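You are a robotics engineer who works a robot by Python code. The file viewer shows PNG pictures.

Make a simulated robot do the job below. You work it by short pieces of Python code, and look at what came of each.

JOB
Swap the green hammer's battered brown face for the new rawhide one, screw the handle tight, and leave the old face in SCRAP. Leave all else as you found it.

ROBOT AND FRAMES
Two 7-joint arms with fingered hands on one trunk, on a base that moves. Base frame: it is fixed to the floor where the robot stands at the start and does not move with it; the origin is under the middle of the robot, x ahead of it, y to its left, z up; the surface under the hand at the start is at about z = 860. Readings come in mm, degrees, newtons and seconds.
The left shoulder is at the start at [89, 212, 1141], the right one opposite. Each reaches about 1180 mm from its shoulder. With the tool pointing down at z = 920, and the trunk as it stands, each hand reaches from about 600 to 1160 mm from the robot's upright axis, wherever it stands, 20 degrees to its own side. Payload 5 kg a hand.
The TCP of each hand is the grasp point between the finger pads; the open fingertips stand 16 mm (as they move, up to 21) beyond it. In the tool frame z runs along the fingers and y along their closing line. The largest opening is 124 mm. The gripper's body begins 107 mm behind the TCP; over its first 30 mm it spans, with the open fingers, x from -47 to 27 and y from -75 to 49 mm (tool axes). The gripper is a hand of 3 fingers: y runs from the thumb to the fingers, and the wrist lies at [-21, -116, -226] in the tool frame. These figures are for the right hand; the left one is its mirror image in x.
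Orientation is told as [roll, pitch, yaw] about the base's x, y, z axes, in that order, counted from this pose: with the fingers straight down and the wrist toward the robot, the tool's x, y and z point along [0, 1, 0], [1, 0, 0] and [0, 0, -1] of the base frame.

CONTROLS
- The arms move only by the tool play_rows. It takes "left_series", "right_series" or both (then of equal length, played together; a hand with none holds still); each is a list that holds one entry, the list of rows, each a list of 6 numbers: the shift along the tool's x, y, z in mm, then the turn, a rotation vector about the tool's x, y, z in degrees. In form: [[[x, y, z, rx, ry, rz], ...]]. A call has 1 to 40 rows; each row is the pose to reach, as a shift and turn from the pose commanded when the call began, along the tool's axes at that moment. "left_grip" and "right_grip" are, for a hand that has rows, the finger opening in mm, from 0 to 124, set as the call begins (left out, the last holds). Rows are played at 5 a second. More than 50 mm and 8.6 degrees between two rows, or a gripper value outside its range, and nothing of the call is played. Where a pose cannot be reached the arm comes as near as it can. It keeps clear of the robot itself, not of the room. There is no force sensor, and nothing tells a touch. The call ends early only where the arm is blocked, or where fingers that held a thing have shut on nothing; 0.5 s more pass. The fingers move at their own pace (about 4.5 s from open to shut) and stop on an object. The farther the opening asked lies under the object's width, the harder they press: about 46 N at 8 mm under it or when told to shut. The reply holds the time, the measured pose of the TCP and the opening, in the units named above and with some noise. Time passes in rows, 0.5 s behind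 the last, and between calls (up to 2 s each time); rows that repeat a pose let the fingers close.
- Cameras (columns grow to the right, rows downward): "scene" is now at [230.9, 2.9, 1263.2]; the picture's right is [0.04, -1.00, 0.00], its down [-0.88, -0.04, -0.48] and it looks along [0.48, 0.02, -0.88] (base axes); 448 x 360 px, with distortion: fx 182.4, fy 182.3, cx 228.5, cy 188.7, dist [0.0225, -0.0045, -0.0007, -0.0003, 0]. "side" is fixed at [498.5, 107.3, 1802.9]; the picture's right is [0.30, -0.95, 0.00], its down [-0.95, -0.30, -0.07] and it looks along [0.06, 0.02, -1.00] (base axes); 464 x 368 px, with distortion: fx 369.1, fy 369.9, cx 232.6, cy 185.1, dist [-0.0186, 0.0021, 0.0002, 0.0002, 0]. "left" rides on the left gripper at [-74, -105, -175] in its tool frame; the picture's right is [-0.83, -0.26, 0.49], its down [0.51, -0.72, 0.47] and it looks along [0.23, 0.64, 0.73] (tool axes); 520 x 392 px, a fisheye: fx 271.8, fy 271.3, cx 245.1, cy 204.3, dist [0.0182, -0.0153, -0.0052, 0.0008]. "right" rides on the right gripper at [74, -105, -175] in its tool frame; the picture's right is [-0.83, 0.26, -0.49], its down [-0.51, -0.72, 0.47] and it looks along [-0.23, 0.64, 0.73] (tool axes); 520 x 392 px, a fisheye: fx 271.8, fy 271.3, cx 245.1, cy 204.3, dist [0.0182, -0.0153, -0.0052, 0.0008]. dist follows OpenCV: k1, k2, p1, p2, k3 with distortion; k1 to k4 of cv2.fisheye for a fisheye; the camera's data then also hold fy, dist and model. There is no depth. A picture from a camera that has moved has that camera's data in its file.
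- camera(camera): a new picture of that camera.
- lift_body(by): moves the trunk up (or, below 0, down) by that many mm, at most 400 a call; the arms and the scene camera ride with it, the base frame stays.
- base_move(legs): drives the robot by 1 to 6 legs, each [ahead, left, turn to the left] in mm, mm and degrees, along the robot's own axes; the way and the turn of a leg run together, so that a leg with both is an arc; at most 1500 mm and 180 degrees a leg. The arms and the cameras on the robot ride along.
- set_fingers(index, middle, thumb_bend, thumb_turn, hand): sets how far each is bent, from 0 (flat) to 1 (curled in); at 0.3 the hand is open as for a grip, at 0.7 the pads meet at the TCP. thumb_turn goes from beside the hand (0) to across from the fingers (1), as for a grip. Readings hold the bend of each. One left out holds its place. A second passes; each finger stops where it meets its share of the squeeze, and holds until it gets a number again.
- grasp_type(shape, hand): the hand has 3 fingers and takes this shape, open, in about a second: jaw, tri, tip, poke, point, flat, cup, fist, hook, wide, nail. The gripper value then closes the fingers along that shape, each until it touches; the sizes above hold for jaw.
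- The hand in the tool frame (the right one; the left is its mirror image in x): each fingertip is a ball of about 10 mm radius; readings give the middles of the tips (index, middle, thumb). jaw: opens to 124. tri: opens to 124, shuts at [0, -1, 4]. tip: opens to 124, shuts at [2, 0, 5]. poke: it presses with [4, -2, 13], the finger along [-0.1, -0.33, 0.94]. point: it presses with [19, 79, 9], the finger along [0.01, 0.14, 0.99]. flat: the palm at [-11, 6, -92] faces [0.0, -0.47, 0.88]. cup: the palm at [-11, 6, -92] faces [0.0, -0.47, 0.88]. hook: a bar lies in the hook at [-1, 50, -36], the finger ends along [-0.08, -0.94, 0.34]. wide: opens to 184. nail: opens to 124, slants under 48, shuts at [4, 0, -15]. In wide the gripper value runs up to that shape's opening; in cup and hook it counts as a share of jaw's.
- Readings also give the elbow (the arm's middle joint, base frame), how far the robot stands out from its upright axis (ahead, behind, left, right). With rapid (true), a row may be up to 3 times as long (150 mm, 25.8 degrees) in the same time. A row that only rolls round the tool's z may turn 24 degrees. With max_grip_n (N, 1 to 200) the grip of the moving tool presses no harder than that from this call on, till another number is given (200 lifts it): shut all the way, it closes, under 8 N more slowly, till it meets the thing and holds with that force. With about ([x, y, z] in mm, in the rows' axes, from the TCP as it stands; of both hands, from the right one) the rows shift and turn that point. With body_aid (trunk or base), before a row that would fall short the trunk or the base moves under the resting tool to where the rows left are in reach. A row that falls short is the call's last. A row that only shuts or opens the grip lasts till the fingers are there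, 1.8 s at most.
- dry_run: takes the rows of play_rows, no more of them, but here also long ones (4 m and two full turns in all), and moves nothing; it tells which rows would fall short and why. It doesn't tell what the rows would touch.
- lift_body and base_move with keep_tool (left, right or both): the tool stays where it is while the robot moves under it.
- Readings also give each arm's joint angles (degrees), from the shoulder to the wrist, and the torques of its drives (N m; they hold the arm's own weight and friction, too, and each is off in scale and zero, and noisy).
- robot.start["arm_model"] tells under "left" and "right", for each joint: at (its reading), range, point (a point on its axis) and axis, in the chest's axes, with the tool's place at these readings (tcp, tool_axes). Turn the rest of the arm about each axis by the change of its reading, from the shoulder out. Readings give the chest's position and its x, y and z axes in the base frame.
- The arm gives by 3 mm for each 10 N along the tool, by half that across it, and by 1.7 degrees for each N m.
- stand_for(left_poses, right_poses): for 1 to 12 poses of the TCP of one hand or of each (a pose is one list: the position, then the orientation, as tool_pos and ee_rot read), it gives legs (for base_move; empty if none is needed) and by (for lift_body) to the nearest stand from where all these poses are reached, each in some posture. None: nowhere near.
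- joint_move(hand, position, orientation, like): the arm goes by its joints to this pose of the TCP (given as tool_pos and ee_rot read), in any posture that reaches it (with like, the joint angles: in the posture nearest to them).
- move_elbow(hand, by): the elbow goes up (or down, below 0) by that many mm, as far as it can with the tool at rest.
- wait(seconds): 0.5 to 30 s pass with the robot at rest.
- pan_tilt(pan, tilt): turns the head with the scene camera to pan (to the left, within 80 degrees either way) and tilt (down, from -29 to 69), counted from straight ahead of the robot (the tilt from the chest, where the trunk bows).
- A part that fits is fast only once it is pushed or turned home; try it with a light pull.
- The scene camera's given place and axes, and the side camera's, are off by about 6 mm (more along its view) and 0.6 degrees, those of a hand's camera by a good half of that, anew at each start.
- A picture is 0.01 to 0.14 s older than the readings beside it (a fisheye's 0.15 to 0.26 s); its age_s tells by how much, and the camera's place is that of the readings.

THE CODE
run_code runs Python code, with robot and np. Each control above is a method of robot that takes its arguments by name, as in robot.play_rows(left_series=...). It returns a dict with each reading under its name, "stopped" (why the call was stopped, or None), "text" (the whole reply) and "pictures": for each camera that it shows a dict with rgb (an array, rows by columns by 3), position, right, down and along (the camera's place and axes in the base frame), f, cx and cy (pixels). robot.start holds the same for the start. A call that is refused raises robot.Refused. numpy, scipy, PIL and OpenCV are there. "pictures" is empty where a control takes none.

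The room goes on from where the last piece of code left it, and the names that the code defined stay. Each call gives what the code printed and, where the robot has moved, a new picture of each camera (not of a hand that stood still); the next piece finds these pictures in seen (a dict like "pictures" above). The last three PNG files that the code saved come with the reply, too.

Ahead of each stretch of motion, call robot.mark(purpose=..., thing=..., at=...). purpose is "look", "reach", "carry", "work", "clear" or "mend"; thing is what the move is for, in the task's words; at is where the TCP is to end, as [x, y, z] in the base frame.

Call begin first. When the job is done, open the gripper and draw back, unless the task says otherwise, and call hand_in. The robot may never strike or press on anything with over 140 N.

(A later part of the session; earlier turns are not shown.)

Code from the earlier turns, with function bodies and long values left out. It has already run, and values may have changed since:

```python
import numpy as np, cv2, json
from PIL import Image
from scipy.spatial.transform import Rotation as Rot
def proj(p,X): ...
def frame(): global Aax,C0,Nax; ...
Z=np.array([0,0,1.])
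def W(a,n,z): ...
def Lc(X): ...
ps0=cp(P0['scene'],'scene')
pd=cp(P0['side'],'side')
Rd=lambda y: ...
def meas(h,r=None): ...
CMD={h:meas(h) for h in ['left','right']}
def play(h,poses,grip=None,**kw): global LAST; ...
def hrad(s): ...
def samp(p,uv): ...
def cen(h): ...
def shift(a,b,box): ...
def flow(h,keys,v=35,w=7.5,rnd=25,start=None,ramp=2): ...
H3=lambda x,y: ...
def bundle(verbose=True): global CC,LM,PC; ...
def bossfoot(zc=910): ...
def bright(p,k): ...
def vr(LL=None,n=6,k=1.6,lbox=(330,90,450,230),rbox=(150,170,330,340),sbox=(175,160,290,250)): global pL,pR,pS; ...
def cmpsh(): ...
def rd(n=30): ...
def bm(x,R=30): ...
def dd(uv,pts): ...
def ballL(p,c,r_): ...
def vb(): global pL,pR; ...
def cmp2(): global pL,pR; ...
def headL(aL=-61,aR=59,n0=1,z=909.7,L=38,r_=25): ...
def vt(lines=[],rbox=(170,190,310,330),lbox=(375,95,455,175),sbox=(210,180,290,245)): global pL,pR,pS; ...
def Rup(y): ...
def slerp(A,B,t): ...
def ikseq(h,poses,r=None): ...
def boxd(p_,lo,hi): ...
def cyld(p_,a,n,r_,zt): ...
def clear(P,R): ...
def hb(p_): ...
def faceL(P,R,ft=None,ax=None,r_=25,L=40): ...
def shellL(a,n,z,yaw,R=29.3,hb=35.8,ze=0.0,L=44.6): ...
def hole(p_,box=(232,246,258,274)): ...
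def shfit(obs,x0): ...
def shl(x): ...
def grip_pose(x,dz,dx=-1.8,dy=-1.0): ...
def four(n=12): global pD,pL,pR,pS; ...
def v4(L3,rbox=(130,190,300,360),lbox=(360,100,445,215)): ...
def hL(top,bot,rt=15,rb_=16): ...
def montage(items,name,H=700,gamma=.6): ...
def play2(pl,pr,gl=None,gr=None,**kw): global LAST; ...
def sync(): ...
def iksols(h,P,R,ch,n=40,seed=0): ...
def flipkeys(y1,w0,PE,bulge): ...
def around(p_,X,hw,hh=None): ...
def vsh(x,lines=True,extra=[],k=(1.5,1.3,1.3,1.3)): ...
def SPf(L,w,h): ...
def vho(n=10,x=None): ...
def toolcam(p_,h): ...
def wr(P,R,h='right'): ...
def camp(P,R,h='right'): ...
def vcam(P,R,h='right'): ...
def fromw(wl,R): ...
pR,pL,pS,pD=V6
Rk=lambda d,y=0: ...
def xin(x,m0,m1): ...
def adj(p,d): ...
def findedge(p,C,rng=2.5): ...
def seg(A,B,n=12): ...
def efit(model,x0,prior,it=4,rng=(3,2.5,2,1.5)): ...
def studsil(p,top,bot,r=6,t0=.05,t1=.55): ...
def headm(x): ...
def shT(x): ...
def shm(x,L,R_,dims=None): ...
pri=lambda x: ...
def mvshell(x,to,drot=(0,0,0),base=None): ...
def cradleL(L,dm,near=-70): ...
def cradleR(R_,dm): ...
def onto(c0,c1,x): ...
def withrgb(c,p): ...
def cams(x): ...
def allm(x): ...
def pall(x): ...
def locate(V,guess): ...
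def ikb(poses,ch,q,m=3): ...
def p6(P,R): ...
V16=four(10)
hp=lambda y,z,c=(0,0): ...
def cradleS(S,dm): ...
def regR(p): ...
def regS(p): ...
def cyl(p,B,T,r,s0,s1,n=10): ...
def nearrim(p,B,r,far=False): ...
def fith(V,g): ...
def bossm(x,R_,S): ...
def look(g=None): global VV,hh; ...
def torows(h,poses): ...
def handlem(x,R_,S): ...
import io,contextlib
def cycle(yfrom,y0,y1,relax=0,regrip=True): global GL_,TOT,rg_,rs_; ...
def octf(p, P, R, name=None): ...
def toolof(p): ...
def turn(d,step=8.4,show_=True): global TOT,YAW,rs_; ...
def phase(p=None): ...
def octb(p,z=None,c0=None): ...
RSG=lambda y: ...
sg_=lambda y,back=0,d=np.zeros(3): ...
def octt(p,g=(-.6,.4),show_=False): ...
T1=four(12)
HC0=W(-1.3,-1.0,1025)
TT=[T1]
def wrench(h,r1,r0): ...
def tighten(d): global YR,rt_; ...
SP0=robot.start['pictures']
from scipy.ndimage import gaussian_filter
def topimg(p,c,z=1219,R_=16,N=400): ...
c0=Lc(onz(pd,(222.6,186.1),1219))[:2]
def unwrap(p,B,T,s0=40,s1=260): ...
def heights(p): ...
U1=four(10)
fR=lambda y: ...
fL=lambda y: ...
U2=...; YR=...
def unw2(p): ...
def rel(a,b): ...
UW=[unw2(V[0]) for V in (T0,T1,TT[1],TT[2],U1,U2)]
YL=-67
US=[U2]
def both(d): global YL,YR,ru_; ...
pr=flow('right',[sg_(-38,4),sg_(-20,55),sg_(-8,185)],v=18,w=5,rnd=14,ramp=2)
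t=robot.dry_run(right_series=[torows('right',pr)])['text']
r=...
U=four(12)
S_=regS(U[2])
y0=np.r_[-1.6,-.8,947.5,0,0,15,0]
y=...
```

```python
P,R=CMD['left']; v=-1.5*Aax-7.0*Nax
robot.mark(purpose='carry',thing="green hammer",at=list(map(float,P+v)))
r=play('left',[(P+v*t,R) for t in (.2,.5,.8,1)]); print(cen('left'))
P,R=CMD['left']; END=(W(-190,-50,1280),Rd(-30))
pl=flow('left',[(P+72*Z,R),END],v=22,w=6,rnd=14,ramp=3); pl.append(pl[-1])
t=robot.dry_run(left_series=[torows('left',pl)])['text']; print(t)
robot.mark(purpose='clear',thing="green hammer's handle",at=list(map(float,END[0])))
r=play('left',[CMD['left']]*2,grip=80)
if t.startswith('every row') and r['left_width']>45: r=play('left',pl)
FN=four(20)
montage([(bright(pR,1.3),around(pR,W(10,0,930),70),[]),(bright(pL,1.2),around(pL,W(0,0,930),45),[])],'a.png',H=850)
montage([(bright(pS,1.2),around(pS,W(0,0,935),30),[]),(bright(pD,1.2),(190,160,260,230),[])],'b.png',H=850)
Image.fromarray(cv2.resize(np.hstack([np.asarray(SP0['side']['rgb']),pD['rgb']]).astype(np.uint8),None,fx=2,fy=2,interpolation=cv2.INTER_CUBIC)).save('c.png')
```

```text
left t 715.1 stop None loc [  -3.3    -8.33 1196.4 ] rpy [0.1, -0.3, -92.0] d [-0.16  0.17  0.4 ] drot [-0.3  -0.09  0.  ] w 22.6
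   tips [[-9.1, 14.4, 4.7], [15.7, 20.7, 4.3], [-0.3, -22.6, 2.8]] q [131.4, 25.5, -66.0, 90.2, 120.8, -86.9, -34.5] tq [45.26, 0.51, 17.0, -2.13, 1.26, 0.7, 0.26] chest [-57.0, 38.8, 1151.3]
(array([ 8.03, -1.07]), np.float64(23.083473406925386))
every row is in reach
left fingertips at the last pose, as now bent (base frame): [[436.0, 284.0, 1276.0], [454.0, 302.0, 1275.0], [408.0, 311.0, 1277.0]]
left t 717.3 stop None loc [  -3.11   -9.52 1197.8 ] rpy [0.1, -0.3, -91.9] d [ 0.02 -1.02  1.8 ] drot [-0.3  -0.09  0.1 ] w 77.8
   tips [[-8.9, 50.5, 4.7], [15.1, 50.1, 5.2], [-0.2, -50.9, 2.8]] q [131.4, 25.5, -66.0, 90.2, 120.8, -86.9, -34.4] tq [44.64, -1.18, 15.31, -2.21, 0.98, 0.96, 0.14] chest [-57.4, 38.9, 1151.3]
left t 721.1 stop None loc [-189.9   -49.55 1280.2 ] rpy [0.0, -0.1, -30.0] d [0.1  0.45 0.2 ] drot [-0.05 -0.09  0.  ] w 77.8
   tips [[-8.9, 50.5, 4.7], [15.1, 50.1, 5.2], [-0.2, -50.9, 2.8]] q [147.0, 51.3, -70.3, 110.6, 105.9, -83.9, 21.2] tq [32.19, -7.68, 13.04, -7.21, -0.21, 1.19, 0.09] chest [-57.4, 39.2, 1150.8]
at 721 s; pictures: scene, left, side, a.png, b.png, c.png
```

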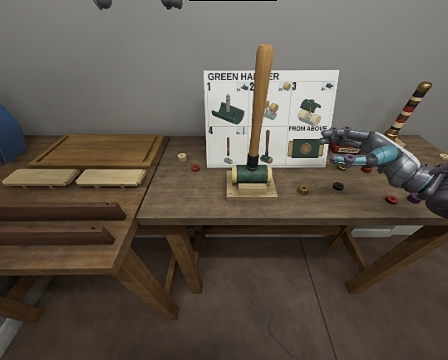

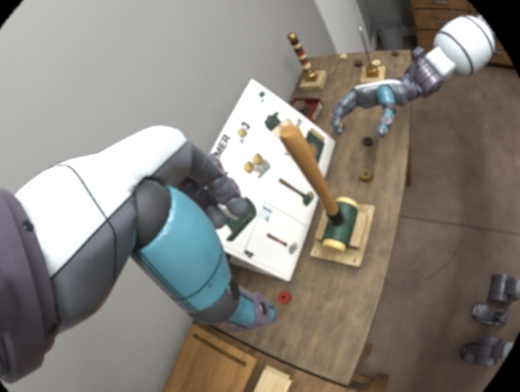

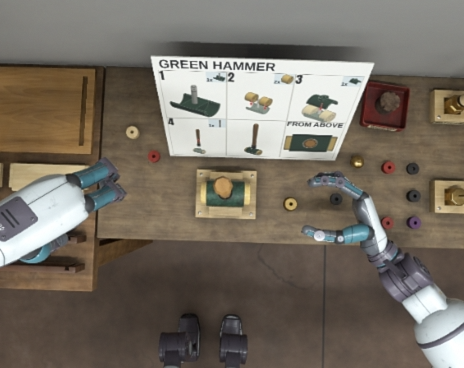

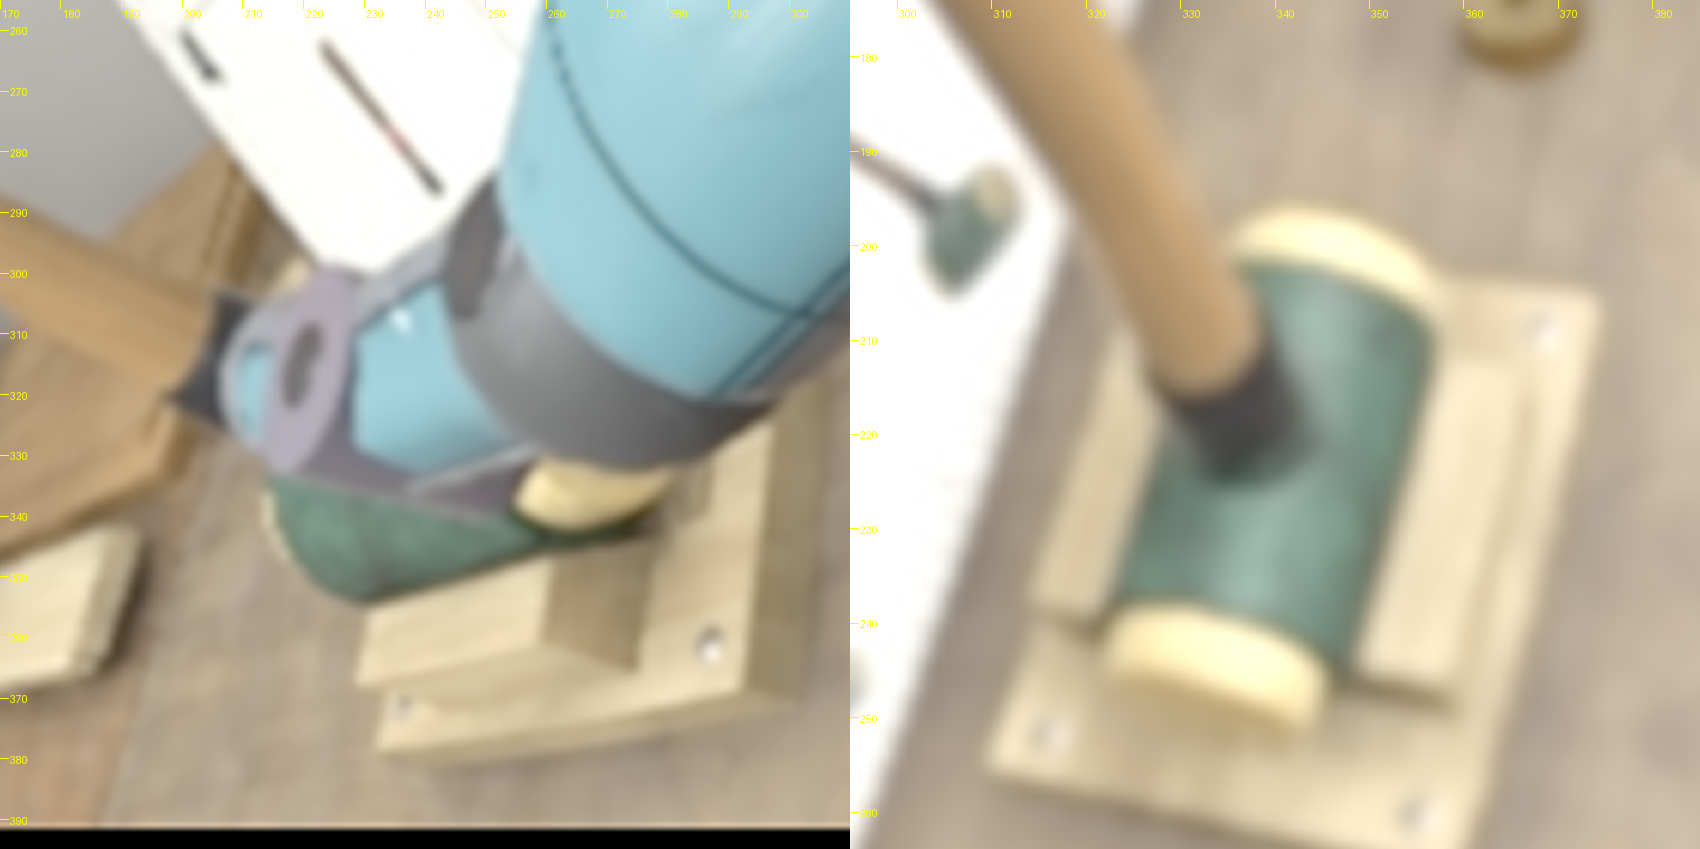

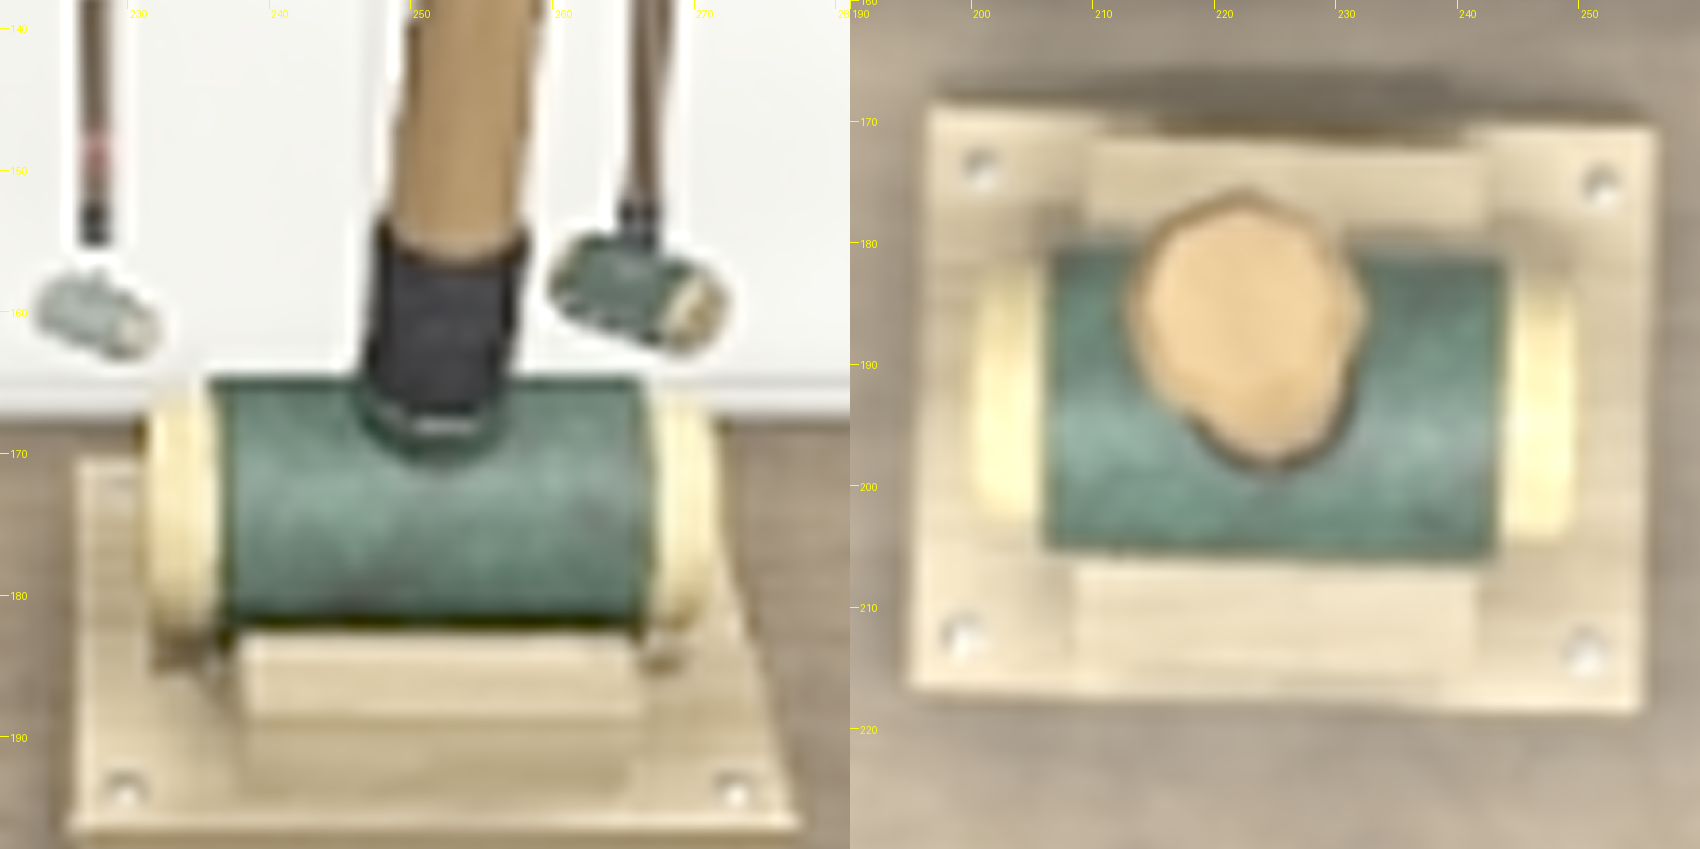

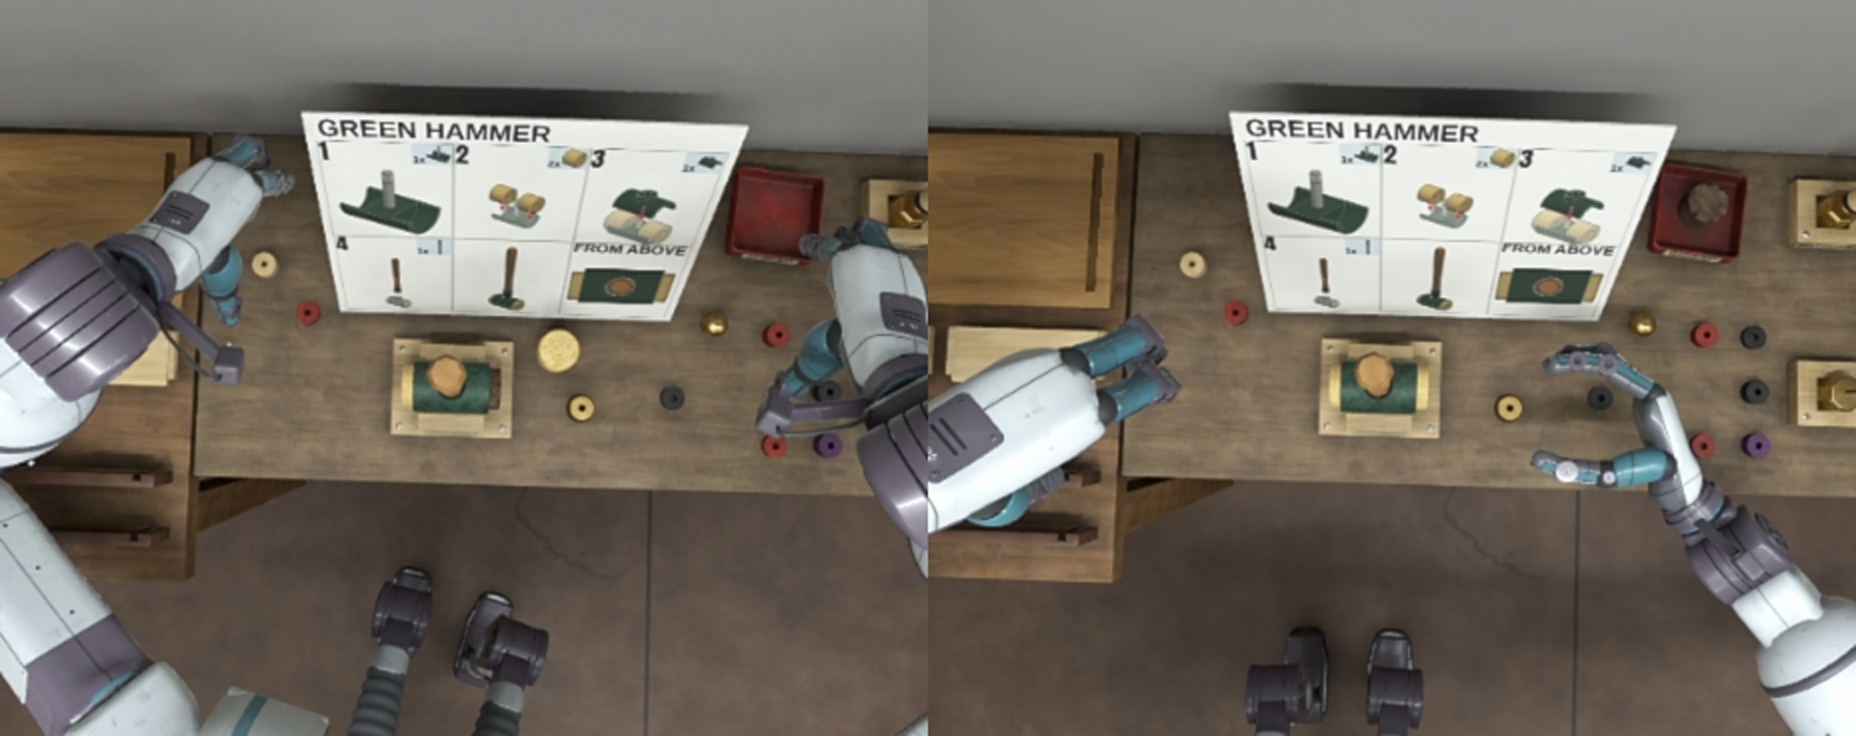

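```python
print('octagon now',octt(FN[3],(-.5,.3))[0].round(1),'start',octt(pd,(-.3,-.3))[0].round(1))
def unwS(p):
    with contextlib.redirect_stdout(io.StringIO()):
        v=Lc(p['position'])[:2]; e=np.array([-v[1],v[0]])/np.linalg.norm(v); mk=lambda x:(W(-1.7+e[0]*x[0],-.8+e[1]*x[0],947.7),W(e[0]*x[1],e[1]*x[1],1219))
        x=efit(lambda x:cyl(p,*mk(x),lambda s:hrad(s)+x[2],110,220,30),np.zeros(3),lambda x:.02*x,rng=(2,2,1.5,1.5))
    B,T=mk(x); ax=(T-B)/np.linalg.norm(T-B); th=np.radians(np.arange(-180,-20,.5)); ss=np.arange(220,110,-.5)
    TH,SS=np.meshgrid(th,ss); nr=np.cos(TH).ravel()[:,None]*Aax+np.sin(TH).ravel()[:,None]*Nax
    pts=B+SS.ravel()[:,None]*ax+nr*(hrad(SS.ravel())-.2)[:,None]; v=p['position']-pts; v[:,2]=0; v/=np.linalg.norm(v,axis=1)[:,None]
    ok=((nr*v).sum(1)>.78).reshape(TH.shape); g=np.log(samp(p,proj(p,pts)).mean(1)).reshape(TH.shape)
    return gaussian_filter(g,2)-gaussian_filter(g,(30,2)),ok
SU=[unwS(V[2]) for V in (T1,TT[2],U1,U2,US[1],US[2],FN)]
print('steps',[rel(SU[i],SU[i+1]) for i in range(len(SU)-1)])
Image.fromarray(np.hstack([np.where(o,np.clip(128+g*4000,0,255),0)[:,60:260] for g,o in SU]).astype(np.uint8)).save('a.png')
c1=octt(FN[3],(-.5,.3))[0]
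Image.fromarray(np.hstack([topimg(pd,c0),topimg(FN[3],c1)]).astype(np.uint8)).save('b.png')
for nm,p_ in (('pressed',V16[3]),('now',FN[3])):
    g=np.asarray(p_['rgb'],float)[186:200].mean((0,2)); print(nm,'L',g[197:209].round(),'R',g[242:254].round())
print([(nm,heights(p_)[0]) for nm,p_ in (('start',ps0),('now',FN[2]))])
```

```text
octagon now [  1.7  -1.9  16.1 -34.1] start [-0.5 -0.  12.2  0.5]
steps [(np.float64(-3.5), np.float64(0.55)), (np.float64(0.5), np.float64(0.91)), (np.float64(-8.0), np.float64(0.64)), (np.float64(-7.0), np.float64(0.81)), (np.float64(1.0), np.float64(0.93)), (np.float64(1.0), np.float64(0.77))]
pressed L [138. 138. 136. 144. 176. 188. 185. 188. 185. 120.  82.  86.] R [ 86.  80.  98. 189. 191. 188. 189. 191. 166. 142. 144. 146.]
now L [138. 139. 137. 151. 181. 186. 184. 187. 171. 107.  78.  81.] R [ 83.  83. 128. 188. 188. 187. 191. 190. 149. 142. 144. 145.]
[('start', array([  0.18, 986.46, 911.03, 911.57])), ('now', array([ -1.5 , 986.86, 910.13, 912.02]))]
at 721 s; pictures: a.png, b.png
```

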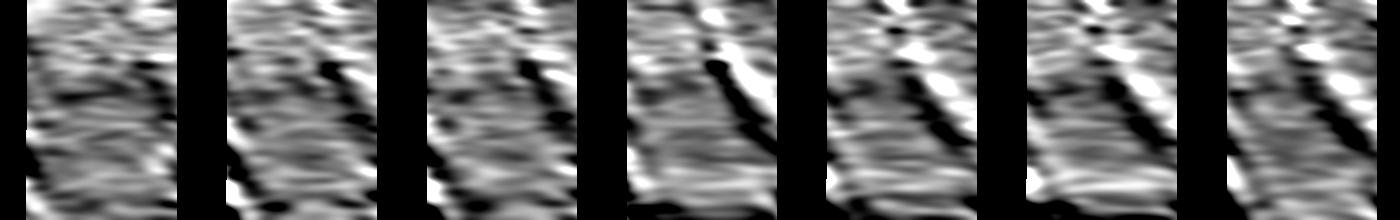

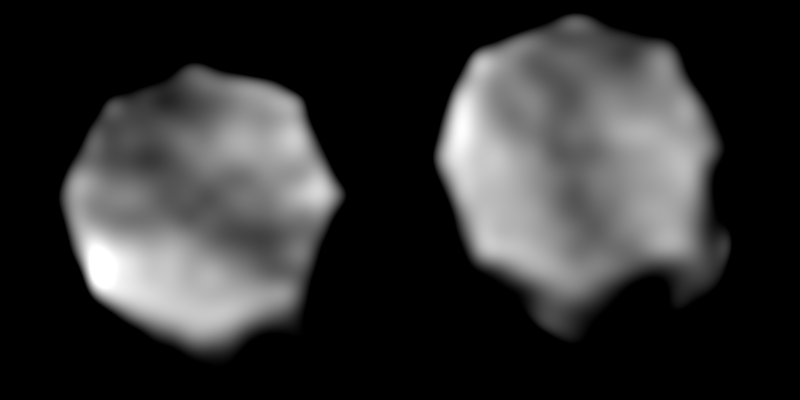

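Request:
hand_in()

```text
Handed in.
```

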